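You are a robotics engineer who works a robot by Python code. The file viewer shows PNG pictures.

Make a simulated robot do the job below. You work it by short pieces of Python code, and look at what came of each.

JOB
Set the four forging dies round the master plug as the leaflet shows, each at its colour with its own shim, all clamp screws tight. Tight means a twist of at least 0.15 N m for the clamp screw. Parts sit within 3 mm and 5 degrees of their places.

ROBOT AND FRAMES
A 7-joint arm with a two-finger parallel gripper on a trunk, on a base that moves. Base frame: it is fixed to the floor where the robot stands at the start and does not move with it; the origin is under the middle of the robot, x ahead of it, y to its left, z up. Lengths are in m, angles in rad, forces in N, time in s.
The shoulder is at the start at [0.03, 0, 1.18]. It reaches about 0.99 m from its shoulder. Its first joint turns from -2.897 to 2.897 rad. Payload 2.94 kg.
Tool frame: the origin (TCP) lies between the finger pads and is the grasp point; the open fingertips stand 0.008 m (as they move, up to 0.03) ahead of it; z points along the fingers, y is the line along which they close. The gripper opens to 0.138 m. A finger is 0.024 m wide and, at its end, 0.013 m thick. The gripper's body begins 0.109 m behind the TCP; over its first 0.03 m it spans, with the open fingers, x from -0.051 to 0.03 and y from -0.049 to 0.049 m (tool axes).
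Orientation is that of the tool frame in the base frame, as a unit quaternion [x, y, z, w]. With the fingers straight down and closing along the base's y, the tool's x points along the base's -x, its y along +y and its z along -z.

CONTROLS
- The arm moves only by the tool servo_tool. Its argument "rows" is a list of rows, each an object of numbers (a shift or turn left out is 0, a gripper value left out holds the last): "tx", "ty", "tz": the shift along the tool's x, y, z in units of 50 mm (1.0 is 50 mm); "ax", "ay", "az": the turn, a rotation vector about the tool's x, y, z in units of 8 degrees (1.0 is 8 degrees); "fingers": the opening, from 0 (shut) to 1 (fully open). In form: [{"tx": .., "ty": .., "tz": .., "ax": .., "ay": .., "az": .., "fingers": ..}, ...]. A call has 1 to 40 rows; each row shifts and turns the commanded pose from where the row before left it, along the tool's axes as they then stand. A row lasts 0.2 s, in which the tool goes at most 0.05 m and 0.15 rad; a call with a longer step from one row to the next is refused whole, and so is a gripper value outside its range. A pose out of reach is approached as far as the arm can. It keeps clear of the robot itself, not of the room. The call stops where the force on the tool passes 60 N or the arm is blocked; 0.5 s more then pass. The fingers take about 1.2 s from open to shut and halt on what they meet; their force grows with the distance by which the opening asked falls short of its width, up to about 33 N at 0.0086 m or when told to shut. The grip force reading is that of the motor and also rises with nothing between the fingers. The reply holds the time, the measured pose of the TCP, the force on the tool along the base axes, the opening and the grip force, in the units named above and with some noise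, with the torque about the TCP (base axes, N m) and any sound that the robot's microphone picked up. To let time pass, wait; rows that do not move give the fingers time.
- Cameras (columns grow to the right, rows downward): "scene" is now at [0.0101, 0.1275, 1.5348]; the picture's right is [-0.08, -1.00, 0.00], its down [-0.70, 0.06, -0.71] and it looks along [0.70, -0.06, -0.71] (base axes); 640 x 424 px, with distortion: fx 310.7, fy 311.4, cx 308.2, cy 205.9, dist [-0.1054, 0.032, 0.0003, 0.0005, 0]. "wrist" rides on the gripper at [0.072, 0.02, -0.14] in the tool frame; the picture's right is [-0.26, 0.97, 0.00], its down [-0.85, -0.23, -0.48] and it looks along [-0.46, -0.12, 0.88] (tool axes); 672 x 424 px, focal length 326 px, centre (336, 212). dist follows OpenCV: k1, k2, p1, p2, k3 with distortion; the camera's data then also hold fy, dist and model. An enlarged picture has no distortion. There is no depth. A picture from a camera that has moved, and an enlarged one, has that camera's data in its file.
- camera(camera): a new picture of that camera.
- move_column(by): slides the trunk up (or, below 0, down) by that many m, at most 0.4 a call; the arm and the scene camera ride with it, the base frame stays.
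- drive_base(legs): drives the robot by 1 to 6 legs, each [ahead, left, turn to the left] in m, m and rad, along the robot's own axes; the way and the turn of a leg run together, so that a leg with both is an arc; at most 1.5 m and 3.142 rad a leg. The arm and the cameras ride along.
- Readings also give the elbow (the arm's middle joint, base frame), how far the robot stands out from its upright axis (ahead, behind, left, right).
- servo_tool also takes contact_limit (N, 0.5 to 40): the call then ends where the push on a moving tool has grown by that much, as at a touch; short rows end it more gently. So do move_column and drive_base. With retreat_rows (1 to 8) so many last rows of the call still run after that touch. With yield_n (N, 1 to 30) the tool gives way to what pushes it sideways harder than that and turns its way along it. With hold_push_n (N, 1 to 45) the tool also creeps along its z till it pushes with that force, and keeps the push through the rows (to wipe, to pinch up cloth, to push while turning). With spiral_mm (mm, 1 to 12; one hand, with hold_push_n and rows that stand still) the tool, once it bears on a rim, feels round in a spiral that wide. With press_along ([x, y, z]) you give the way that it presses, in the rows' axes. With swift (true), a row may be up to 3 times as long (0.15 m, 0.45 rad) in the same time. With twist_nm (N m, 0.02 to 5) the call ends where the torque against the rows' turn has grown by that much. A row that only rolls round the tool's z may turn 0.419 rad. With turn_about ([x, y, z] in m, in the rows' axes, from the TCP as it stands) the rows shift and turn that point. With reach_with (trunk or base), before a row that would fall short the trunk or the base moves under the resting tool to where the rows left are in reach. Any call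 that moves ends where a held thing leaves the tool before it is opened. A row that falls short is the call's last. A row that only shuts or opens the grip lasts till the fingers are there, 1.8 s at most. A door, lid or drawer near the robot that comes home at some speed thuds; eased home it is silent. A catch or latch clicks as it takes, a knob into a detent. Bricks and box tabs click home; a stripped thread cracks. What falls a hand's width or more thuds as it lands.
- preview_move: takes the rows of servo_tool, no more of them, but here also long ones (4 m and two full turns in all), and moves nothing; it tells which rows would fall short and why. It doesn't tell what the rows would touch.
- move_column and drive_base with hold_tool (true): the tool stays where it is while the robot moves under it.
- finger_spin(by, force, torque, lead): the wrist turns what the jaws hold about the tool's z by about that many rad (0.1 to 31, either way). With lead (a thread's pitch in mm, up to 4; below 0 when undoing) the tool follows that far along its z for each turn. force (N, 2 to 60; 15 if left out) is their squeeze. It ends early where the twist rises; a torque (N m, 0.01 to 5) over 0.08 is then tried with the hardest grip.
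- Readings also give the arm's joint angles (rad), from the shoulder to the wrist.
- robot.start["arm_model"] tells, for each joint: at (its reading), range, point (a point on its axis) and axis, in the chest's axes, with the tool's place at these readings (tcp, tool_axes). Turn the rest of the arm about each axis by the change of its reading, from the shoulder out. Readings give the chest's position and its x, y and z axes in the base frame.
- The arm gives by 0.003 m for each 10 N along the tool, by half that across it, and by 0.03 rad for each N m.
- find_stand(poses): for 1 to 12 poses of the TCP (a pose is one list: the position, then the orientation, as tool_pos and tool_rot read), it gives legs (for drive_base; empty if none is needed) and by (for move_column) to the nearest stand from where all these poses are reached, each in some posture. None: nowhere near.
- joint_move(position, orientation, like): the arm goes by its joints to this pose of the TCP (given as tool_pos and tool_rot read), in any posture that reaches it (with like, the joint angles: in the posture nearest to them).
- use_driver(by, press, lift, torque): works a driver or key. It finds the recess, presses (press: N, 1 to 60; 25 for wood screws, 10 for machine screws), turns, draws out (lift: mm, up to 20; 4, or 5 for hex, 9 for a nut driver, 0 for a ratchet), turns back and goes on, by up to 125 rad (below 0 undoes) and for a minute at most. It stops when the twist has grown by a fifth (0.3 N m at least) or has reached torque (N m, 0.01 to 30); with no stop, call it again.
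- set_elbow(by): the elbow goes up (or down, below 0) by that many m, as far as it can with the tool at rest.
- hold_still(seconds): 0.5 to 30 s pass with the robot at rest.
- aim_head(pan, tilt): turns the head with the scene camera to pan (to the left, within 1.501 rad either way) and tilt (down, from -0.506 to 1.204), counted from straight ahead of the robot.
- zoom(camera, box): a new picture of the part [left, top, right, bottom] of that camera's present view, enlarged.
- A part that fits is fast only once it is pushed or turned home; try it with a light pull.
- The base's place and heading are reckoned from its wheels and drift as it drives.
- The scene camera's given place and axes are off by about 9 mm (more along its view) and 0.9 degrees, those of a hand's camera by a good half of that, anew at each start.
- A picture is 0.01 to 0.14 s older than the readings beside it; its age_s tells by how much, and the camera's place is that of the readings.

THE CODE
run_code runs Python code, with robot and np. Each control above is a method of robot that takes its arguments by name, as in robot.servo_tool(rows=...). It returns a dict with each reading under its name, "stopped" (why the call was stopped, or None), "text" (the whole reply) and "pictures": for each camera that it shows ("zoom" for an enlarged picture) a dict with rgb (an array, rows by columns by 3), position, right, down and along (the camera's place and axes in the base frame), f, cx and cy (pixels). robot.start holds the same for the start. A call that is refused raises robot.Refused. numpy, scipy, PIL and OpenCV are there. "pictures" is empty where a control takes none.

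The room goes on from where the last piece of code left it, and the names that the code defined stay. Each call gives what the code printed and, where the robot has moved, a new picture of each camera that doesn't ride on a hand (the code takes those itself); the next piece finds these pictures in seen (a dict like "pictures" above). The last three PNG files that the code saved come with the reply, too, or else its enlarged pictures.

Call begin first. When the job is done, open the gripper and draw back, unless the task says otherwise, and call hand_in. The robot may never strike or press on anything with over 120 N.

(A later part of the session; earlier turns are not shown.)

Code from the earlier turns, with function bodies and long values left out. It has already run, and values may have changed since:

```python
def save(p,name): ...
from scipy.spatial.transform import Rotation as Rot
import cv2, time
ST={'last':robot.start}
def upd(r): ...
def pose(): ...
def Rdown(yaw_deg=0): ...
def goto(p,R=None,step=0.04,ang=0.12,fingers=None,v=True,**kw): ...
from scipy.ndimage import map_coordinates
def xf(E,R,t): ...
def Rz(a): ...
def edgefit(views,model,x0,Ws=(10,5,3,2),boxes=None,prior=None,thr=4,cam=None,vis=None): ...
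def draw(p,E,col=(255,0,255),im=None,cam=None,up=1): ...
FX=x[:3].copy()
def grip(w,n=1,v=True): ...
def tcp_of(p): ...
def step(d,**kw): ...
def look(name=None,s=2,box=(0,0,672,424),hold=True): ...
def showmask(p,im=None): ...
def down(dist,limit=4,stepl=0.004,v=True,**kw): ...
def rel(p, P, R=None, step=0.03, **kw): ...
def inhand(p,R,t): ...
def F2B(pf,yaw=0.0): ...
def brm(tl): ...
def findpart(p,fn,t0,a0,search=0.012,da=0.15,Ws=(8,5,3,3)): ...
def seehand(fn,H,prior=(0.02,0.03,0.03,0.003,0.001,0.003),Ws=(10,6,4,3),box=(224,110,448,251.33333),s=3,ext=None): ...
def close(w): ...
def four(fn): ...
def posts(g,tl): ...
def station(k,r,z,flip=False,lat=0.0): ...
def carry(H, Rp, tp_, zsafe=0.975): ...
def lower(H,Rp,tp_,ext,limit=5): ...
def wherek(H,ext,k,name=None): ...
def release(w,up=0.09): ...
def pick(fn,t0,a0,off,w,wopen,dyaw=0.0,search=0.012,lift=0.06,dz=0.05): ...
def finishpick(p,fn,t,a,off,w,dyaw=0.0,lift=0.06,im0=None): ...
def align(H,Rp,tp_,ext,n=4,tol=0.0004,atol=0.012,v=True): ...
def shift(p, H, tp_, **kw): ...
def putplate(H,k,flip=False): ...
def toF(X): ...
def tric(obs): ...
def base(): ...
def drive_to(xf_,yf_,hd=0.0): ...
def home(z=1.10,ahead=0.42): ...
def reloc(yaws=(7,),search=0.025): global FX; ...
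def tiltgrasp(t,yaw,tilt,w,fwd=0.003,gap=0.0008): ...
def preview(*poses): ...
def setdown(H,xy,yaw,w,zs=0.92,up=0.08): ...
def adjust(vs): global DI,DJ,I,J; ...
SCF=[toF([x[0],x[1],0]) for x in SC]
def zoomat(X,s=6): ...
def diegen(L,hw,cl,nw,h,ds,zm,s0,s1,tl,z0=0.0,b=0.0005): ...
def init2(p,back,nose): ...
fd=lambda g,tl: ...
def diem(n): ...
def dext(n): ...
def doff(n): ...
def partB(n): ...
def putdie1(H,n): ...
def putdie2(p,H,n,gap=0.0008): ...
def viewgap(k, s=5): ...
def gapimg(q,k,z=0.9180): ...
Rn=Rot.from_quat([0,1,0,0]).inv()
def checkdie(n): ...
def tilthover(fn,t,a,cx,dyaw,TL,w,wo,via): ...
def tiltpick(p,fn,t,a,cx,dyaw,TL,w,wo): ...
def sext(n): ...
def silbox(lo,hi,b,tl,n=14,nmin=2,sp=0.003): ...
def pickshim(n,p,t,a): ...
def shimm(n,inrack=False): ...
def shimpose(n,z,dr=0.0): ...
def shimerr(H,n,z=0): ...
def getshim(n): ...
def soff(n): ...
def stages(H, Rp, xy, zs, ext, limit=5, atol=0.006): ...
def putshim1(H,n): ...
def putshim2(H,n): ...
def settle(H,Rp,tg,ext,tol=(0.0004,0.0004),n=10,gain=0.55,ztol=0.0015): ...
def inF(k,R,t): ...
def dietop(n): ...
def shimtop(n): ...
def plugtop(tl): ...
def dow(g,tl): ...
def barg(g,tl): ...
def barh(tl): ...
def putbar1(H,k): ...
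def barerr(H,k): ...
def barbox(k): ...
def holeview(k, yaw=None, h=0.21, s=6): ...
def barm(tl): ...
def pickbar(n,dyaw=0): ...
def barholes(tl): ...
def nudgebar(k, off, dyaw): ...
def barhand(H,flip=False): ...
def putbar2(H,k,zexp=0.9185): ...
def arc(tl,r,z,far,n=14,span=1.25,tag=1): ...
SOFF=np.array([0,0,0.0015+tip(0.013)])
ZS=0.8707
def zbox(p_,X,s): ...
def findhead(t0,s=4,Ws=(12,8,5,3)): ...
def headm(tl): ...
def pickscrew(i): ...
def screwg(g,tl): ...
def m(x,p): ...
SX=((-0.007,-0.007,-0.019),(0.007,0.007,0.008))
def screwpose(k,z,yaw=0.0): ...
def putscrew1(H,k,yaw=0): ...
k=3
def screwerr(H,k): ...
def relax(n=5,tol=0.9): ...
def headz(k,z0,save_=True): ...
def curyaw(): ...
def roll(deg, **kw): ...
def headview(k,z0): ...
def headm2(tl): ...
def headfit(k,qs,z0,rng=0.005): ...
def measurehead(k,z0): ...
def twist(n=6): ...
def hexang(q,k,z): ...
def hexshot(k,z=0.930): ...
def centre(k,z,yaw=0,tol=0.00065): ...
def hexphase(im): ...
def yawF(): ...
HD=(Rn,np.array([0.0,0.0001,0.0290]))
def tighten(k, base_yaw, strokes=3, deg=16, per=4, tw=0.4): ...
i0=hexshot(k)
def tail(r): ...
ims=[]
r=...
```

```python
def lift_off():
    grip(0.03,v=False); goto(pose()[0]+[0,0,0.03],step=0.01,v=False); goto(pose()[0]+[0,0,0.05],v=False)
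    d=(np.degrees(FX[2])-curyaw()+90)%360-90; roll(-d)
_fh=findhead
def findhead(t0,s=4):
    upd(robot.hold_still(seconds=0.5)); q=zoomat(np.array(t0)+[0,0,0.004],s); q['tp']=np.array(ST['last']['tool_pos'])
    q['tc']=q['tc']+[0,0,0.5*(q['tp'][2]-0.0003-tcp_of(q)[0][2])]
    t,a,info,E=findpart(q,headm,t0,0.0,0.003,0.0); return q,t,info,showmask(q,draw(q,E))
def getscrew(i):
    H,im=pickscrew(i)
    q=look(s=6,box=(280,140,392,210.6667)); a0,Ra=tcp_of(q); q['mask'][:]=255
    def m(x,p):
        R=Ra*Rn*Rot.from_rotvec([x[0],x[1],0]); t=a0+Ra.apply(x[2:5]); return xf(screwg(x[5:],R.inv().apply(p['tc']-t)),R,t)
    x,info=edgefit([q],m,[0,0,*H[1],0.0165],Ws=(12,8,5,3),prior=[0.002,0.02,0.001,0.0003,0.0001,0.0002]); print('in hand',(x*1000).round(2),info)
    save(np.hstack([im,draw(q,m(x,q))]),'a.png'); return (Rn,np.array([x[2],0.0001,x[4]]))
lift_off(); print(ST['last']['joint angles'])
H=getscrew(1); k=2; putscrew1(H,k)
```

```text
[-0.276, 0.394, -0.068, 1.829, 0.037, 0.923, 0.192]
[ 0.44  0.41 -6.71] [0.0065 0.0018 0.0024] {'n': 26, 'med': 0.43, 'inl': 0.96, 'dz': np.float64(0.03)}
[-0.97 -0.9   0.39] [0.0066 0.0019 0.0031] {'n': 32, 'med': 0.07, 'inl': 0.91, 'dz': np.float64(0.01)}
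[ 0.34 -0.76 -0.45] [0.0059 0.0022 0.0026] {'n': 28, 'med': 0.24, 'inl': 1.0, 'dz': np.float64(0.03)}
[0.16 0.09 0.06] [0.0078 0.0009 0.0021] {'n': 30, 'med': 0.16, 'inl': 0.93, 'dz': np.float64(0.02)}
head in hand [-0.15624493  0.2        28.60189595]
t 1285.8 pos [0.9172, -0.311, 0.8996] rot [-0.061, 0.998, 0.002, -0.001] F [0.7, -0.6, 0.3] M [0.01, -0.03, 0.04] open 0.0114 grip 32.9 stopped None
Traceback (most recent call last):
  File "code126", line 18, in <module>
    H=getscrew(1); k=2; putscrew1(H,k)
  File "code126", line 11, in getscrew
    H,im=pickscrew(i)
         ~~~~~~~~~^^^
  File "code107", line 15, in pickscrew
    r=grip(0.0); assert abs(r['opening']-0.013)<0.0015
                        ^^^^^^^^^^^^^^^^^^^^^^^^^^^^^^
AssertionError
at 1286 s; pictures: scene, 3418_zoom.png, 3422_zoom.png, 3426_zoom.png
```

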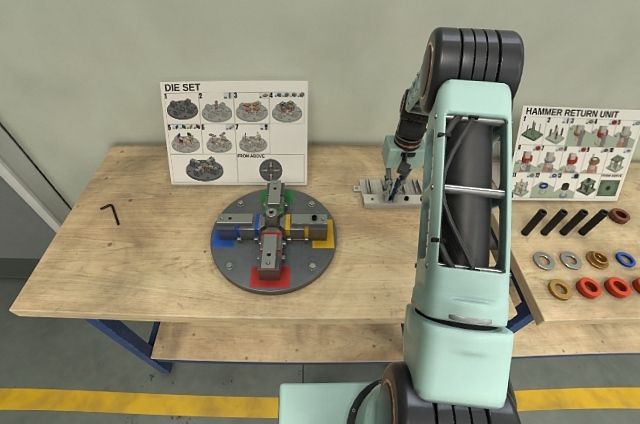

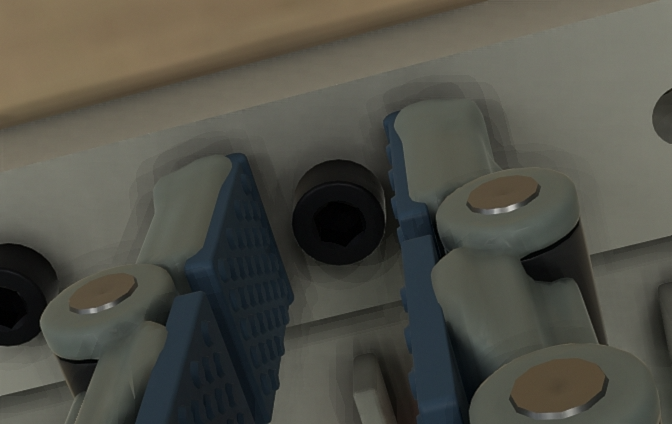

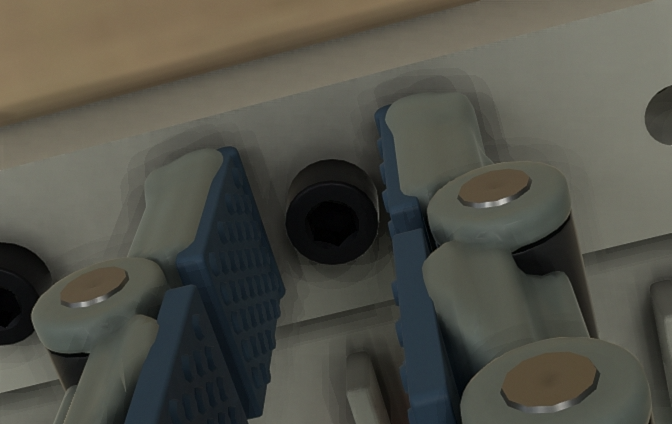

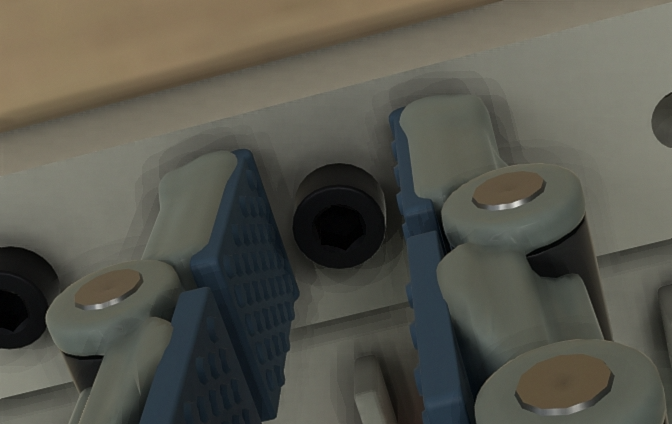

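```python
def pickscrew(i):
    t0=F2B([SCF[i][0],SCF[i][1],ZS])[1]; R=Rdown(np.degrees(FX[2]))
    c0=pose()[0]
    if np.hypot(*(c0-t0)[:2])>0.02:
        goto([c0[0],c0[1],max(c0[2],1.02)],v=False); goto(t0+SOFF+[0,0,0.12],R,fingers=0.026/0.138,v=False); goto(t0+SOFF+[0,0,0.02],R,v=False)
    q,t,info,im=findhead(t0); rel(q,t+SOFF+[0,0,0.005],R,contact_limit=4); grip(0.020,v=False)
    for j in range(8):
        q,t,info,im=findhead(t); e=tcp_of(q)[0]-t-SOFF; ea=(tcp_of(q)[1]*R.inv()).as_rotvec(); print((R.inv().apply(e)*1000).round(2),ea.round(4),info)
        if np.hypot(*e[:2])<0.0006 and abs(e[2]-0.0002)<0.0006: break
        rel(q,tcp_of(q)[0]-e*np.where(abs(e)>0.002,0.9,0.55),contact_limit=3)
    H=inhand(q,Rz(FX[2]),t); H=(Rn,np.array([H[1][0],0.0002,H[1][2]])); print('head in hand',H[1]*1000)
    r=grip(0.0); assert 0.0108<r['opening']<0.0137
    return H,im
def drawout(H,im=None):
    goto(pose()[0]+[0,0,0.03],step=0.005,contact_limit=6); goto(pose()[0]+[0,0,0.03],v=False)
    q=look(s=6,box=(280,140,392,210.6667)); a0,Ra=tcp_of(q); q['mask'][:]=255
    def m(x,p):
        R=Ra*Rn*Rot.from_rotvec([x[0],x[1],0]); t=a0+Ra.apply(x[2:5]); return xf(screwg(x[5:],R.inv().apply(p['tc']-t)),R,t)
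    x,info=edgefit([q],m,[0,0,*H[1],0.0165],Ws=(12,8,5,3),prior=[0.002,0.02,0.001,0.0003,0.0001,0.0002]); print('in hand',(x*1000).round(2),info)
    d_=draw(q,m(x,q)); save(d_ if im is None else np.hstack([im,d_]),'a.png'); return (Rn,np.array([x[2],0.0001,x[4]]))
H=drawout((Rn,np.array([-0.00016,0.0002,0.0287]))); k=2; putscrew1(H,k)
```

```text
t 1287.7 pos [0.9182, -0.3108, 0.9298] rot [-0.061, 0.998, 0.002, -0.001] F [-0.7, 0.2, -0.2] M [-0.02, 0.03, 0.0] open 0.0114 grip 32.9 stopped None
in hand [ 0.36  0.33 -0.02  0.37 28.69 16.5 ] {'n': 28, 'med': 0.15, 'inl': 0.82}
err mm [1.3, 2.0, 995.84] [0.003, -0.0027, 0.0011] 0.91 [-0.11, -0.24, -0.12]
err mm [-0.58, -0.36, 969.07] [-0.0054, -0.0042, 0.0013] 0.91 [-0.07, 0.02, -0.2]
err mm [-0.48, 0.02, 958.93] [0.0036, -0.0027, 0.0014] 0.92 [0.11, -0.09, 0.06]
err mm [-0.42, 0.09, 6.93] 0.91
err mm [-0.4, 0.14, 1.2] 0.93
err mm [-0.41, 0.15, 0.15] 0.91
err mm [0.6, 0.18, 0.11] 0.93
err mm [0.59, 0.17, 0.1] 0.92
err mm [0.59, 0.18, 0.14] 0.89
err mm [-0.02, -0.29, -0.04] 0.93
[ 0.0034 -0.0031  0.0014] [-0.504, 0.367, 0.031, 2.093, -0.016, 0.679, 0.55]
at 1304 s; pictures: scene, a.png, b.png
```

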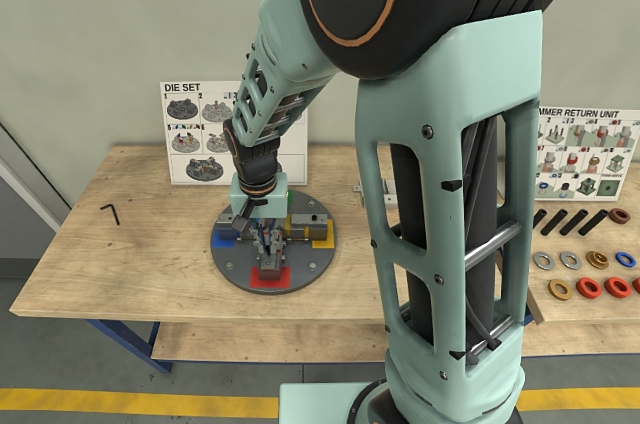

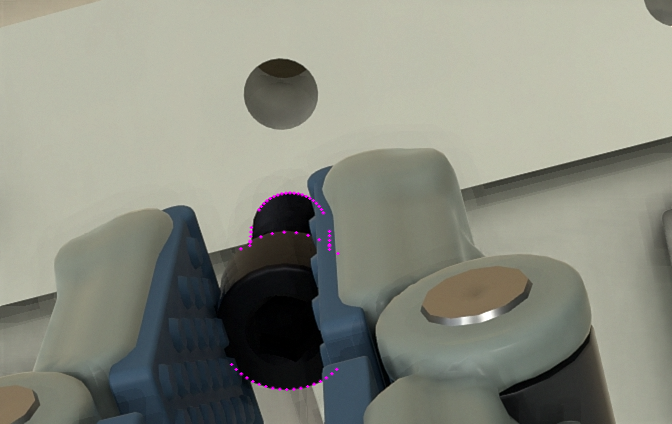

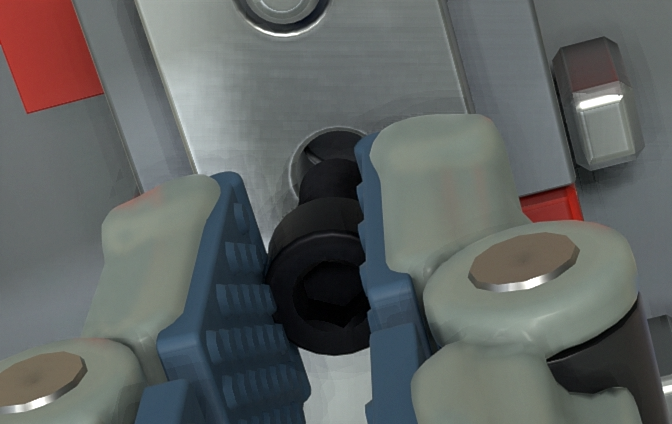

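```python
def startscrew(H,k,yaw):
    if abs(yawF()-yaw)>5: roll(yawF()-yaw)
    p,e,ok=settle(H,*screwpose(k,0.9515,yaw),SX,tol=(0.00035,0.00035),ztol=0.001,n=12); print(ST['last']['joint angles'])
    r=down(0.010,limit=3,stepl=0.002,v=False); print(r['stopped']); p,e=screwerr(H,k)
    assert e[2]<0.944
    if not r['stopped']:
        r=down(0.009,limit=3,stepl=0.001,v=False); print(r['stopped']); p,e=screwerr(H,k)
    assert e[2]<0.9385
    relax()
    r=upd(robot.finger_spin(by=6.3,force=15,lead=1.25)); print(tail(r),r['joint angles'])
def measurehead(k,z0,yaw=0):
    step([0,0,0.004]); grip(0.034,v=False)
    p1,q1=headview(k,z0); d=(yaw-yawF()+90)%360-90
    if abs(d)<70: roll(150); p2,q2=headview(k,z0); roll(-150-d)
    else: roll(-d); p2,q2=headview(k,z0)
    return headfit(k,[q1,q2],z0,0.004)
startscrew(H,k,110); t=measurehead(k,0.9347,110)
```

```text
err mm [-0.38, 0.98, 0.91] 0.99
err mm [-0.37, 1.01, -0.14] 1.0
err mm [0.2, -0.28, -0.17] 0.99
[-0.166, 0.405, 0.422, 2.087, -0.246, 0.698, -1.157]
None
screw [0.54, 0.33, 941.52] lean [ 0.0038 -0.0031] 0.96 F [-0.36, 0.19, -0.21] M [0.02, -0.01, -0.01]
stopped in row 6: the force on the tool changed by as much as was asked; the commanded pose now lies on the row's line, as far along as the tool got
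screw [0.01, -0.22, 937.79] lean [ 0.0045 -0.0006] 0.97 F [-1.39, -2.02, 0.22] M [-0.05, -0.03, 0.01]
F [-1.48 -2.37  0.48] [-0.01, -0.02, 0.0]
F [-1.39 -2.51  0.46] [-0.07, 0.01, -0.01]
F [-0.19 -0.2   0.26] [-0.02, 0.02, 0.0]
fingers rolled: 6.301 | strokes: 3 [-0.937, 0.449, -0.476, 2.096, 0.335, 0.674, 1.484]
head: off axis [-0.13 -0.03] under head z 934.79 {'n': 79, 'med': 0.47, 'inl': 0.72}
at 1339 s; pictures: scene, b.png
```

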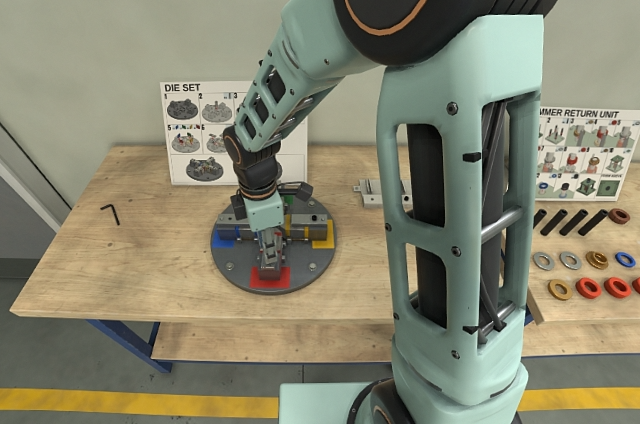

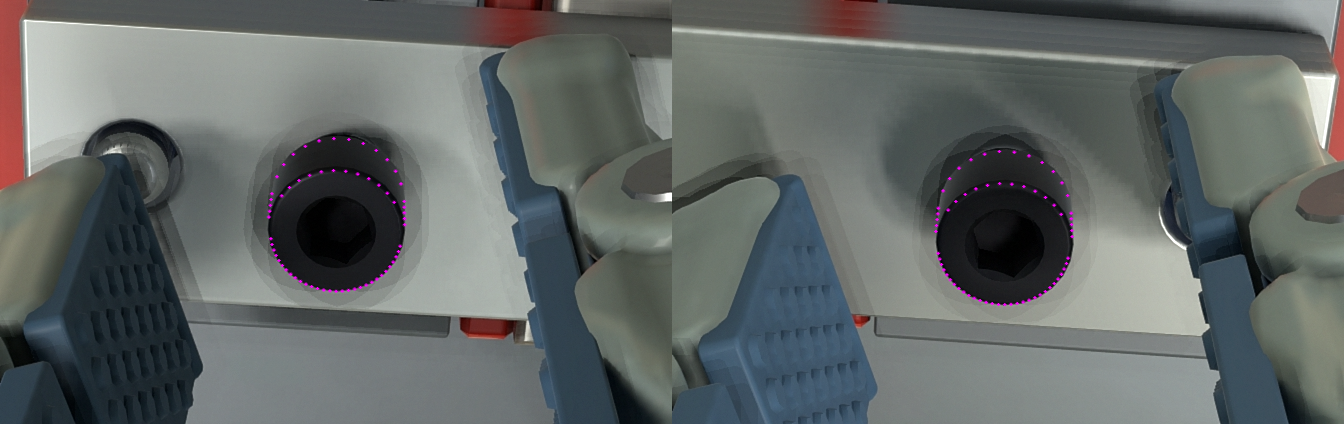

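```python
print(pose(), yawF())
```

```text
(array([ 0.6556, -0.0127,  0.969 ]), Rotation.from_matrix(array([[ 0.44863309, -0.89367163, -0.00890937],
                            [-0.89370363, -0.44865709,  0.00079612],
                            [-0.00470873,  0.00760517, -0.99995999]]))) 109.88075123556342
at 1339 s; pictures: none, as the robot has not moved
```

```python
o=centre(2,0.93479,110); print(o[1:] )
r=upd(robot.finger_spin(by=26,force=18,lead=1.25,torque=0.22)); print(tail(r), r['joint angles'], r['opening'])
```

```text
err mm [0.12, -0.59, 1.63] 0.96
err mm [0.13, -0.57, 1.63] 0.96
err mm [-0.84, -0.23, 0.64] 0.96
err mm [-0.27, 0.03, 0.66] 0.97
err mm [-0.19, 0.12, -0.45] 0.96
(array([-0.00019168,  0.00012231, -0.00044575]), np.True_)
fingers rolled: 23.911 | strokes: 8 [-1.344, 0.656, -1.004, 2.1, 0.787, 0.822, 3.011] 0.0191
at 1411 s; pictures: scene, 3606_zoom.png, 3607_zoom.png, 3608_zoom.png
```

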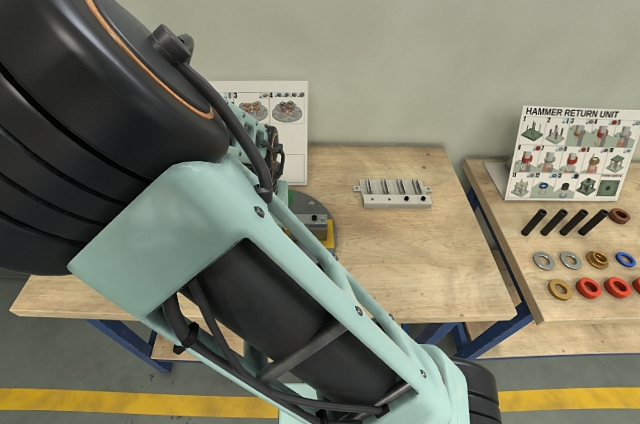

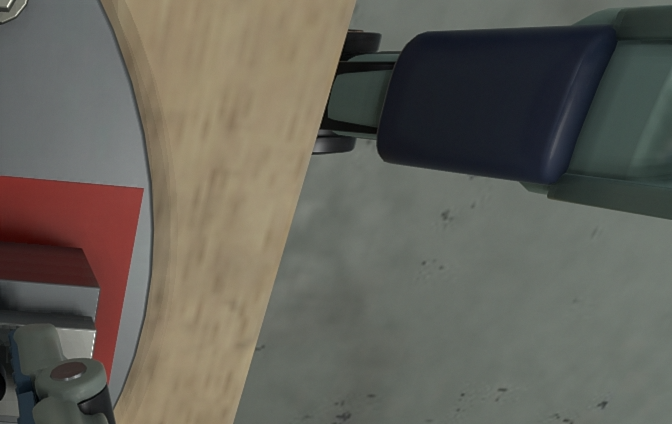

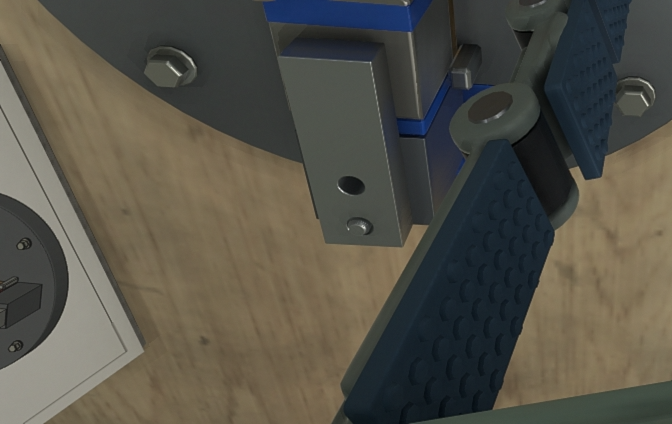

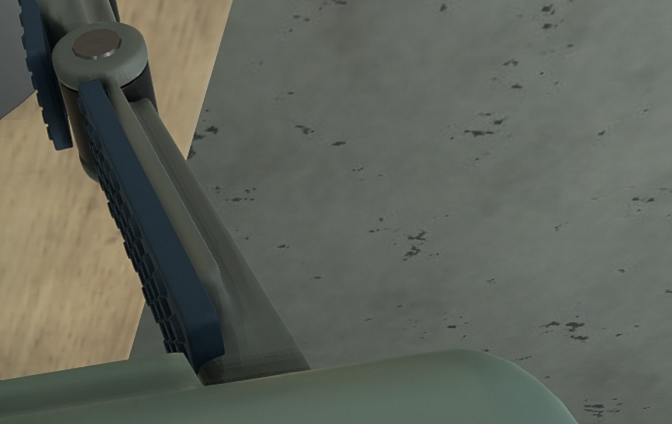

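```python
print(r['text']); print(yawF())
```

```text
time_s: 1411.0
tool_pos: [0.6579, -0.0146, 0.9601]
tool_rot: [0.999, 0.054, -0.001, -0.004]
contact_force: [0.6, 0.0, 0.5]
mean force: [0.01, -0.19, 0.19]
moment: [-0.01, -0.02, 0.01]
opening: 0.0191
grip_force: 0.0
joint angles: [-1.344, 0.656, -1.004, 2.1, 0.787, 0.822, 3.011]
elbow: [0.3856, -0.0322, 1.4561]
trunk travel left (down, up): [-0.401, 0.053]
robot x, y, heading: [0.303, -0.2705, 0.122]
stands out: [0.48, 0.283, 0.288, 0.283]
chest position: [0.3041, -0.2694, 1.1805]
chest axes: [[0.9923, 0.1242, 0.0], [-0.1242, 0.9923, 0.0], [0.0, 0.0, 1.0]]
head pan, tilt: [0.0, 0.85]
fingers rolled: 23.911
strokes: 8
179.41289304913937
at 1411 s; pictures: none, as the robot has not moved
```

```python
t=measurehead(2,0.9303,110); print(t, yawF(), ST['last']['joint angles'])
```

```text
head: off axis [ 0.42 -0.26] under head z 930.78 {'n': 87, 'med': 0.71, 'inl': 0.61}
[ 0.65749785 -0.01466176  0.93078286] -123.17781107963425 [-1.564, 1.492, -1.688, 2.098, 1.447, 1.635, 1.613]
at 1417 s; pictures: scene, b.png
```

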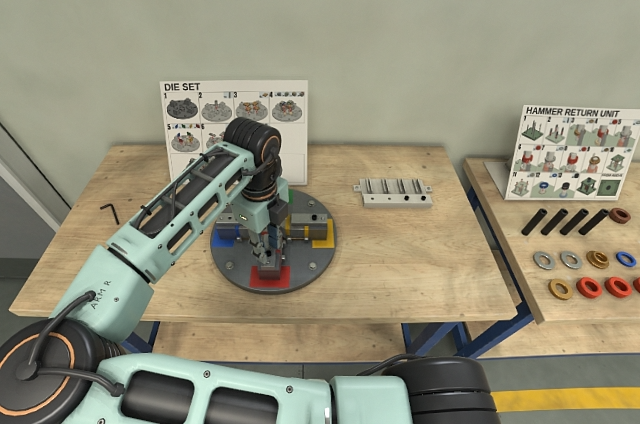

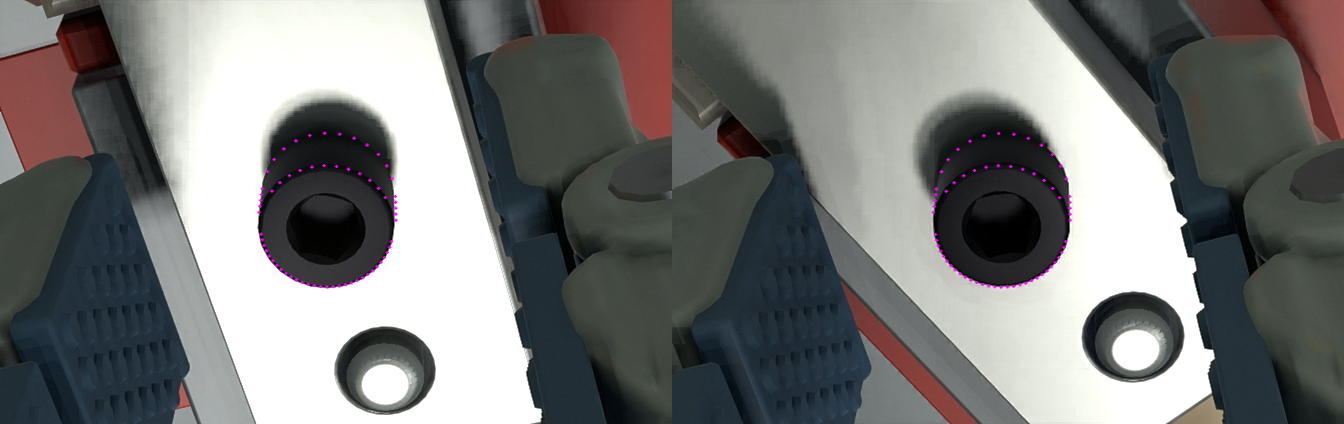

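```python
r=roll(-123); print(r['stopped'],r['joint angles'],r['elbow'],yawF())
r=upd(robot.set_elbow(by=0.2)); print(r['stopped'],r['joint angles'],r['elbow'],r['tool_pos'])
r=roll(-90); print(r['stopped'],r['joint angles'],r['elbow'],yawF())
o=centre(2,0.9305,90); print(o[1:])
r=upd(robot.finger_spin(by=5,force=25,lead=1.25,torque=0.22)); print(tail(r), r['joint angles'], r['opening'],yawF())
```

```text
None [-1.573, 1.372, -1.614, 2.094, 1.377, 1.513, -0.511] [0.32, 0.0893, 1.2524] -0.23776594039884458
None [-1.377, 0.682, -1.052, 2.096, 0.817, 0.852, -0.155] [0.3786, -0.0287, 1.4509] [0.6572, -0.0151, 0.9636]
None [-1.124, 0.51, -0.705, 2.094, 0.51, 0.71, -1.473] [0.4161, -0.0832, 1.4821] 89.46256703652233
err mm [0.29, 0.69, 1.91] 0.97
err mm [0.31, 0.72, 0.84] 0.99
err mm [-0.34, 0.24, 0.31] 0.99
(array([-0.00034134,  0.00023808,  0.00030645]), np.True_)
fingers rolled: 0.82 | strokes: 2 | stopped: the twist at the wrist rose to the torque asked for [-1.037, 0.485, -0.59, 2.096, 0.424, 0.681, -1.421] 0.0207 91.08992855586348
at 1442 s; pictures: scene, 3660_zoom.png, 3661_zoom.png, 3662_zoom.png
```

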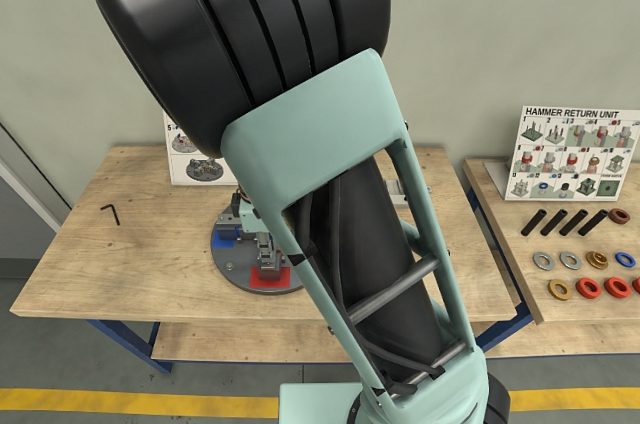

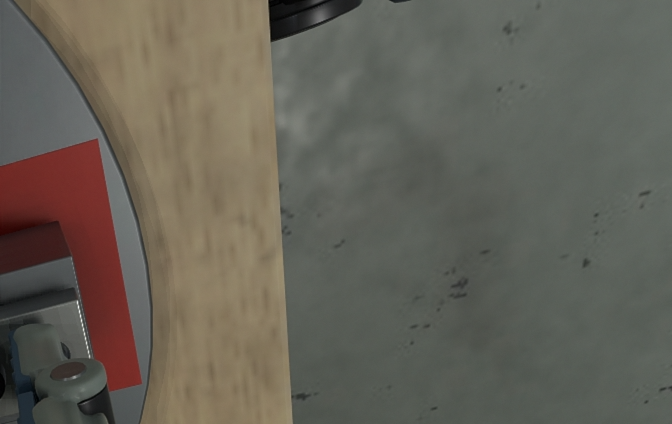

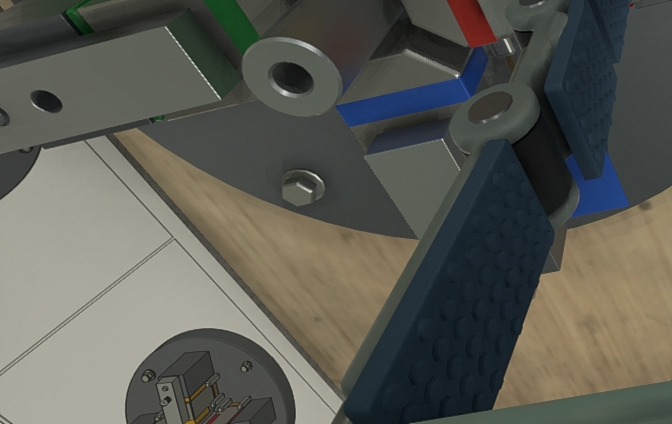

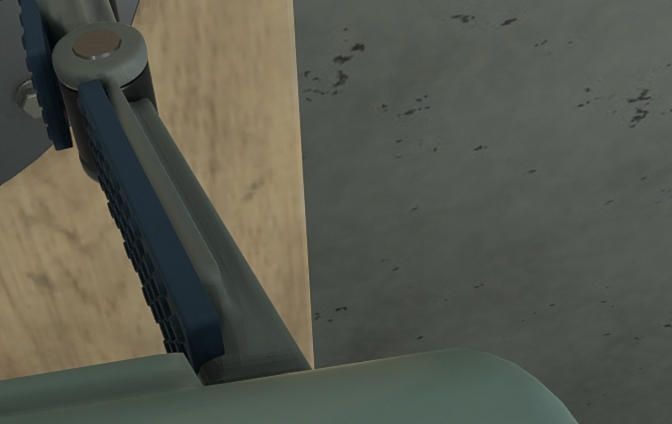

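```python
o=centre(2,0.9305,90); print(o[1:])
r=upd(robot.finger_spin(by=2,force=33,lead=1.25,torque=0.23)); print(tail(r), r['joint angles'], r['opening'],yawF())
t=measurehead(2,0.9303,yawF()); print(yawF())
```

```text
err mm [-0.1, 0.03, 1.9] 0.98
err mm [-0.15, 0.06, 0.92] 0.99
err mm [-0.15, 0.05, 0.92] 0.99
err mm [-0.16, 0.08, -0.14] 0.99
(array([-0.00015624,  0.00008164, -0.00014051]), np.True_)
fingers rolled: 0.035 | strokes: 2 | stopped: the twist at the wrist rose to the torque asked for [-1.059, 0.492, -0.621, 2.098, 0.45, 0.686, -1.218] 0.0188 77.95675389483324
head: off axis [-0.06 -0.07] under head z 930.03 {'n': 88, 'med': 0.45, 'inl': 0.73}
77.95669686367899
at 1465 s; pictures: scene, b.png
```

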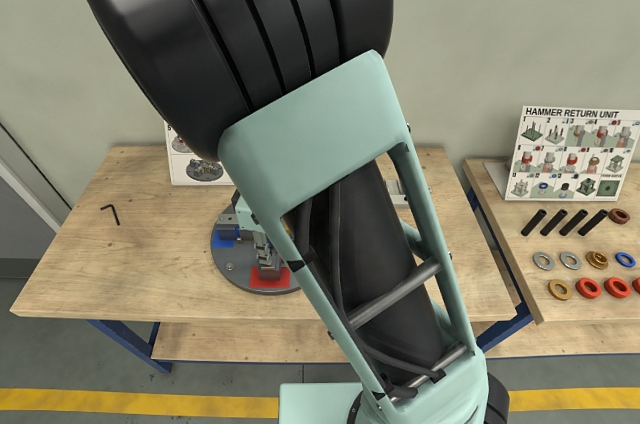

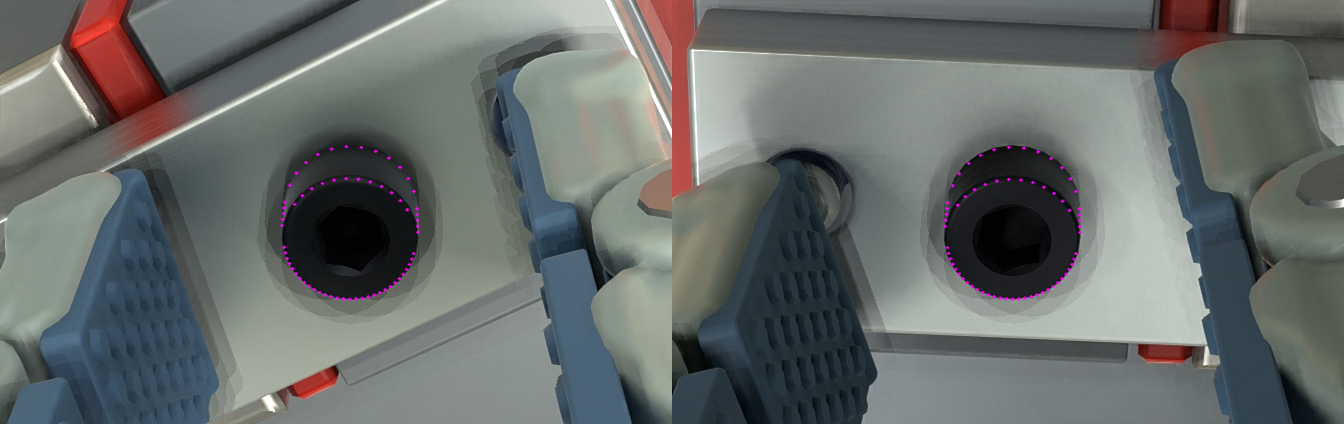

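```python
lift_off(); print(yawF(),ST['last']['joint angles'])
H,im=pickscrew(2); H=drawout(H,im); print(H[1], ST['last']['opening'])
```

```text
-0.12332467742743347 [-1.4, 0.433, -1.04, 2.033, 0.469, 0.937, 0.117]
[ 0.88 -0.76 -4.56] [-0.0017  0.0046  0.0017] {'n': 22, 'med': 0.38, 'inl': 0.91, 'dz': np.float64(0.02)}
[ 0.67  0.34 -1.16] [-0.0026  0.0058  0.0002] {'n': 22, 'med': 0.72, 'inl': 0.82, 'dz': np.float64(0.02)}
[-0.16 -0.71  0.63] [-0.0011  0.0014  0.001 ] {'n': 19, 'med': 0.11, 'inl': 0.95, 'dz': np.float64(0.01)}
[-0.12 -0.73  0.63] [-0.0013  0.0014  0.001 ] {'n': 19, 'med': 0.34, 'inl': 0.95, 'dz': np.float64(0.02)}
[ 0.11 -0.63  0.44] [-0.0016  0.0044  0.001 ] {'n': 24, 'med': 0.33, 'inl': 0.88, 'dz': np.float64(0.02)}
[-0.11 -0.67  0.43] [-0.0018  0.0041  0.0012] {'n': 23, 'med': 0.3, 'inl': 0.96, 'dz': np.float64(0.03)}
[-0.21  0.34  0.66] [-0.0018  0.0051  0.0032] {'n': 23, 'med': 0.27, 'inl': 0.96, 'dz': np.float64(0.02)}
[-0.22  0.3   0.66] [-0.0018  0.0051  0.0032] {'n': 27, 'med': 0.26, 'inl': 0.96, 'dz': np.float64(0.02)}
head in hand [ 0.07110012  0.2        27.99971271]
t 1484.6 pos [0.9248, -0.3613, 0.8999] rot [-0.06, 0.998, -0.001, -0.001] F [-1.1, -0.3, 0.3] M [0.03, 0.01, -0.01] open 0.0122 grip 32.5 stopped None
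t 1486.4 pos [0.9247, -0.3602, 0.9305] rot [-0.059, 0.998, -0.001, -0.002] F [-0.2, -0.6, -0.1] M [-0.02, -0.03, 0.03] open 0.0122 grip 32.4 stopped None
in hand [ 0.88 -0.95  0.09  0.32 27.97 16.51] {'n': 33, 'med': 0.34, 'inl': 0.7}
[0.00009024 0.0001     0.0279734 ] 0.0122
at 1488 s; pictures: scene, a.png
```

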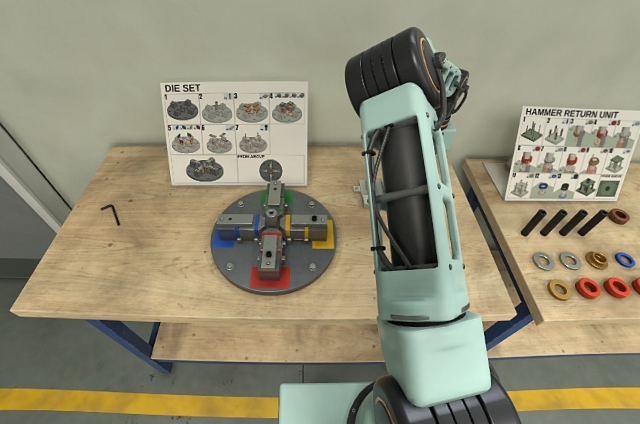

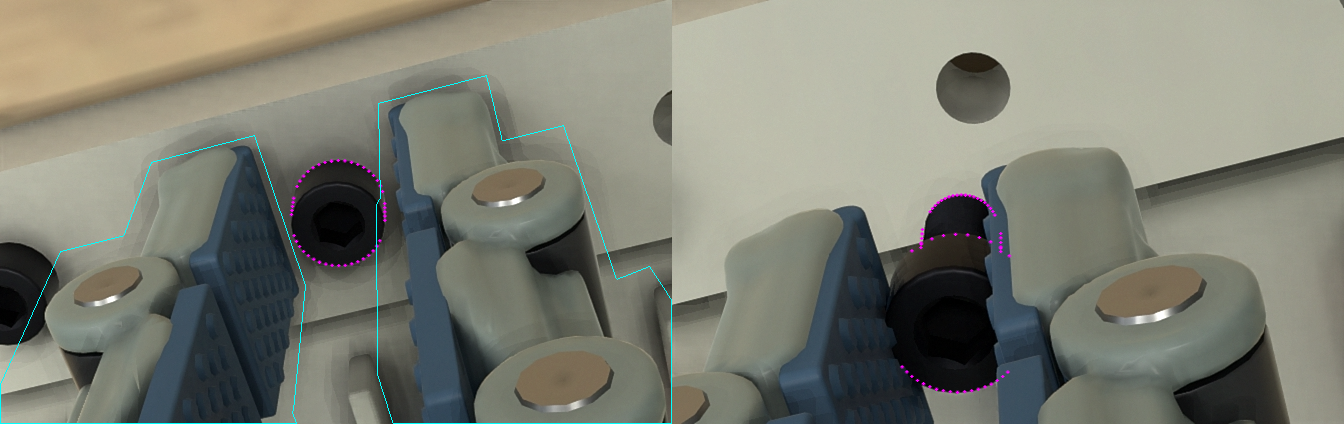

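```python
ok=putscrew1(H,1); print(ok)
```

```text
err mm [0.4, 0.75, 996.57] [0.0047, 0.0003, 0.0013] 0.95 [-0.17, -0.07, -0.11]
err mm [-0.05, 0.71, 968.94] [-0.0029, -0.0093, 0.0003] 0.85 [-0.18, -0.2, -0.35]
err mm [0.45, -0.9, 958.16] [-0.003, -0.0002, -0.0082] 0.88 [-0.33, 0.16, -0.14]
err mm [0.49, -0.75, 6.15] 0.91
err mm [0.6, -0.63, 1.34] 0.94
err mm [-0.36, -0.6, -0.29] 0.95
err mm [0.63, 0.45, -0.2] 0.93
err mm [0.65, -0.56, -0.15] 0.92
err mm [0.19, 0.16, 0.17] 0.96
[-0.0046 -0.0003 -0.0085] [-1.127, 0.85, -0.819, 1.534, 0.675, 1.061, 0.155]
True
at 1502 s; pictures: scene, b.png
```

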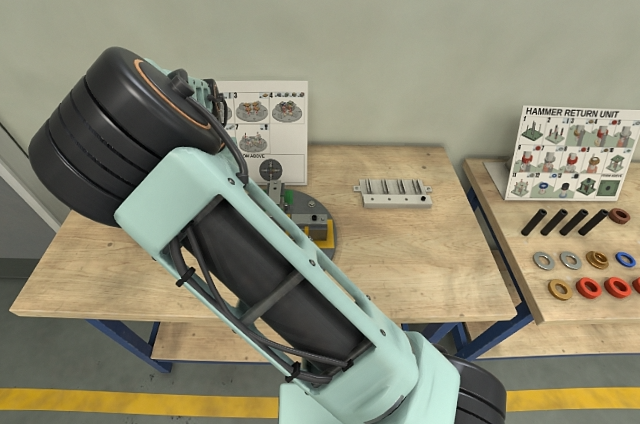

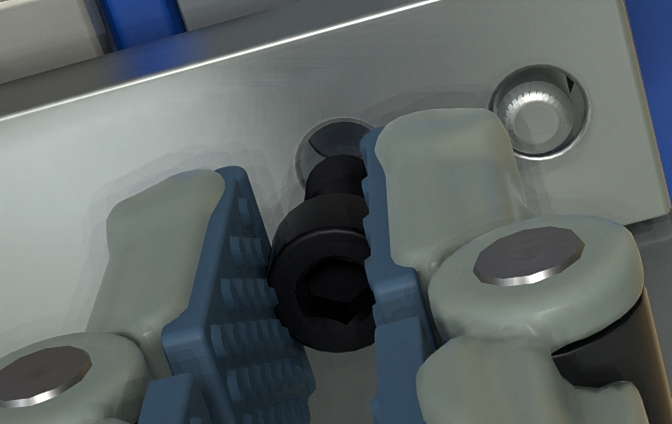

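```python
startscrew(H,1,100); print(yawF(),ST['last']['joint angles'])
```

```text
err mm [0.79, -0.08, 0.81] 0.95
err mm [0.84, -0.05, 0.83] 0.98
err mm [-0.23, -0.87, -0.24] 0.96
err mm [-0.09, 0.13, -0.25] 0.96
[-0.892, 0.73, -0.435, 1.538, 0.356, 0.955, -1.393]
None
screw [-0.36, -0.3, 941.29] lean [0.0019 0.0015] 0.96 F [-0.05, -0.48, 0.05] M [-0.01, 0.0, -0.01]
stopped in row 8: the force on the tool changed by as much as was asked; the commanded pose now lies on the row's line, as far along as the tool got
screw [-0.02, -0.27, 936.8] lean [0.0022 0.0001] 0.93 F [-0.27, 0.08, 0.19] M [-0.01, -0.01, -0.03]
F [ 0.36 -0.11  0.06] [0.0, 0.03, 0.02]
fingers rolled: 6.301 | strokes: 3 [-1.066, 0.84, -0.721, 1.538, 0.63, 1.014, 1.588]
-81.34143614553724 [-1.066, 0.84, -0.721, 1.538, 0.63, 1.014, 1.588]
at 1530 s; pictures: scene, 3877_zoom.png, 3878_zoom.png, 3879_zoom.png
```

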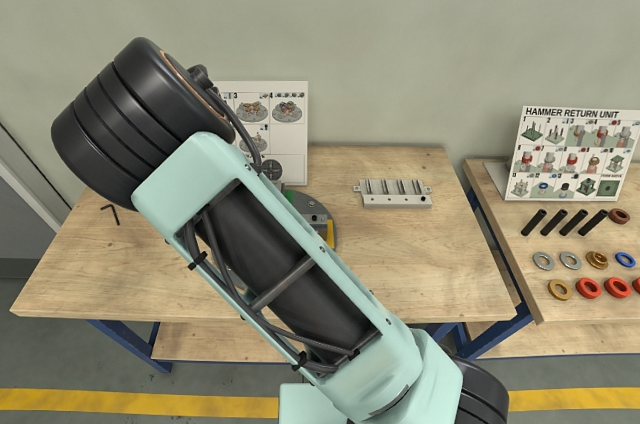

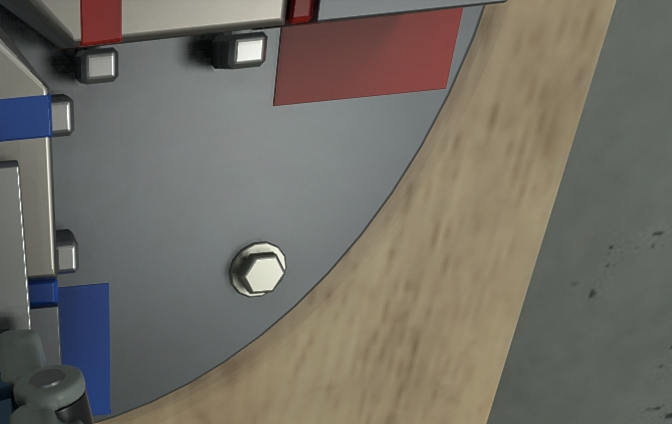

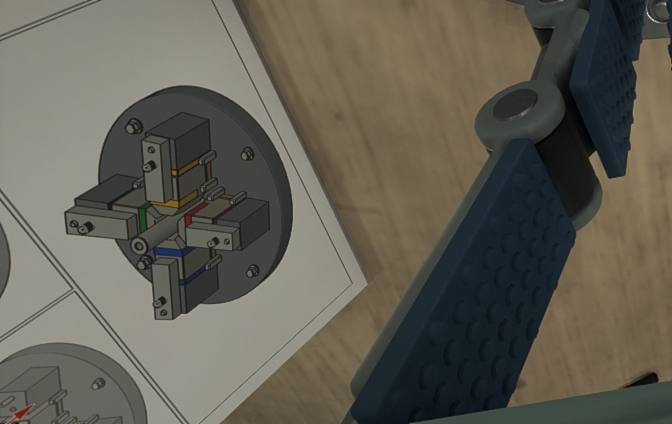

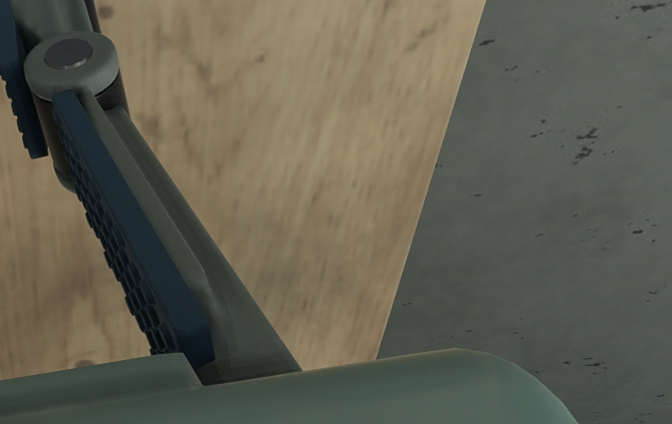

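```python
def unyaw():
    j7=np.degrees(ST['last']['joint angles'][6]); y=yawF()
    return y+360*np.round((-j7+10-y)/360)
def measurehead(k,z0,yaw=0):
    step([0,0,0.004]); grip(0.034,v=False)
    p1,q1=headview(k,z0); u=unyaw(); d=yaw-u
    if abs(d)<70:
        s=150 if u>0 else -150
        roll(s); p2,q2=headview(k,z0); roll(unyaw()-yaw)
    else:
        if abs(d)>200:
            roll(-np.sign(d)*170); p2,q2=headview(k,z0); roll(unyaw()-yaw)
        else: roll(-d); p2,q2=headview(k,z0)
    return headfit(k,[q1,q2],z0,0.004)
def lift_off():
    grip(0.03,v=False); goto(pose()[0]+[0,0,0.03],step=0.01,v=False); goto(pose()[0]+[0,0,0.05],v=False)
    roll(unyaw())
print(unyaw())
t=measurehead(1,0.9347,100); print(yawF(),ST['last']['joint angles'])
```

```text
-81.34143614553724
head: off axis [-0.15  0.15] under head z 934.84 {'n': 93, 'med': 0.79, 'inl': 0.58}
100.05703368125899 [-0.597, 0.709, -0.002, 1.536, 0.007, 0.904, -1.148]
at 1536 s; pictures: scene, b.png
```

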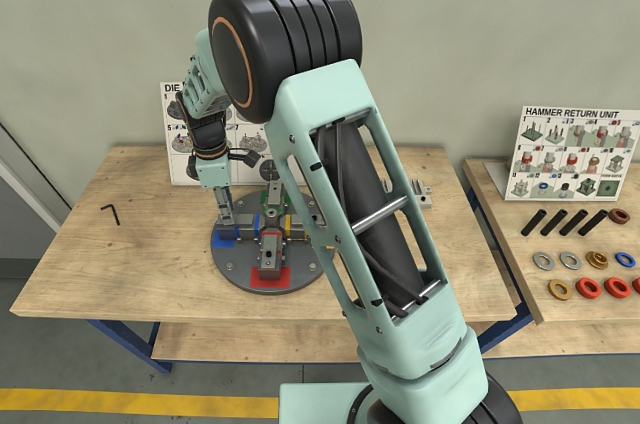

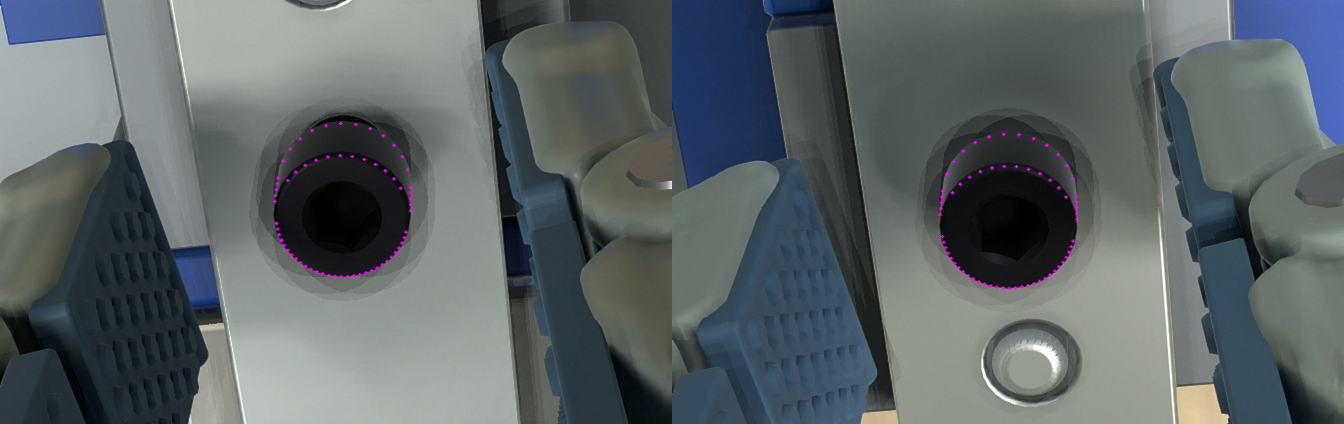

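```python
o=centre(1,t[2],100); print(o[1:])
r=upd(robot.finger_spin(by=22,force=18,lead=1.25,torque=0.22)); print(tail(r), r['joint angles'], r['opening'],unyaw())
t=measurehead(1,0.9305,90); print(yawF(),ST['last']['joint angles'])
```

```text
err mm [-0.49, 0.03, 1.67] 0.98
err mm [0.45, -0.06, 0.69] 0.99
err mm [0.45, -0.07, 0.71] 0.97
err mm [-0.56, 0.13, 0.75] 0.97
err mm [-0.59, 0.05, 0.73] 0.98
err mm [-0.47, 0.13, -0.33] 0.98
(array([-0.0004686 ,  0.00013398, -0.00033451]), np.True_)
fingers rolled: 21.991 | strokes: 8 [-0.824, 0.742, -0.344, 1.548, 0.318, 0.906, 1.78] 0.0187 -80.67950966444161
head: off axis [-0.1   0.03] under head z 930.36 {'n': 95, 'med': 0.57, 'inl': 0.68}
89.86709002988266 [-0.346, 0.738, 0.354, 1.543, -0.278, 0.913, -0.778]
at 1612 s; pictures: scene, b.png
```

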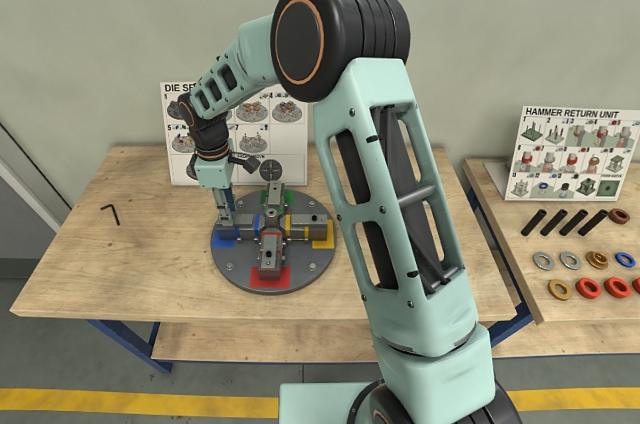

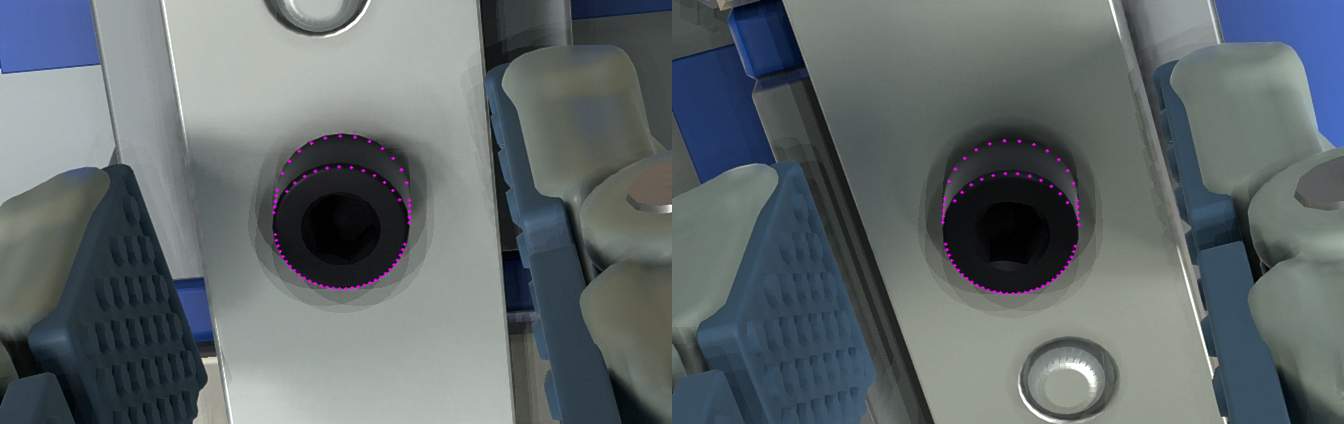

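```python
o=centre(1,0.9305,90); print(o[1:])
r=upd(robot.finger_spin(by=5,force=25,lead=1.25,torque=0.22)); print(tail(r), r['joint angles'], r['opening'],unyaw())
```

```text
err mm [0.18, 0.63, 2.04] 0.98
err mm [0.11, 0.69, 0.59] 0.97
err mm [0.24, 0.65, 0.6] 1.0
(array([0.00024125, 0.00064701, 0.00059865]), np.True_)
fingers rolled: 1.99 | strokes: 3 | stopped: the twist at the wrist rose to the torque asked for [-0.586, 0.716, 0.012, 1.546, -0.003, 0.88, 0.485] 0.0186 6.892022156155406
at 1630 s; pictures: scene, 3998_zoom.png, 3999_zoom.png, 4000_zoom.png
```

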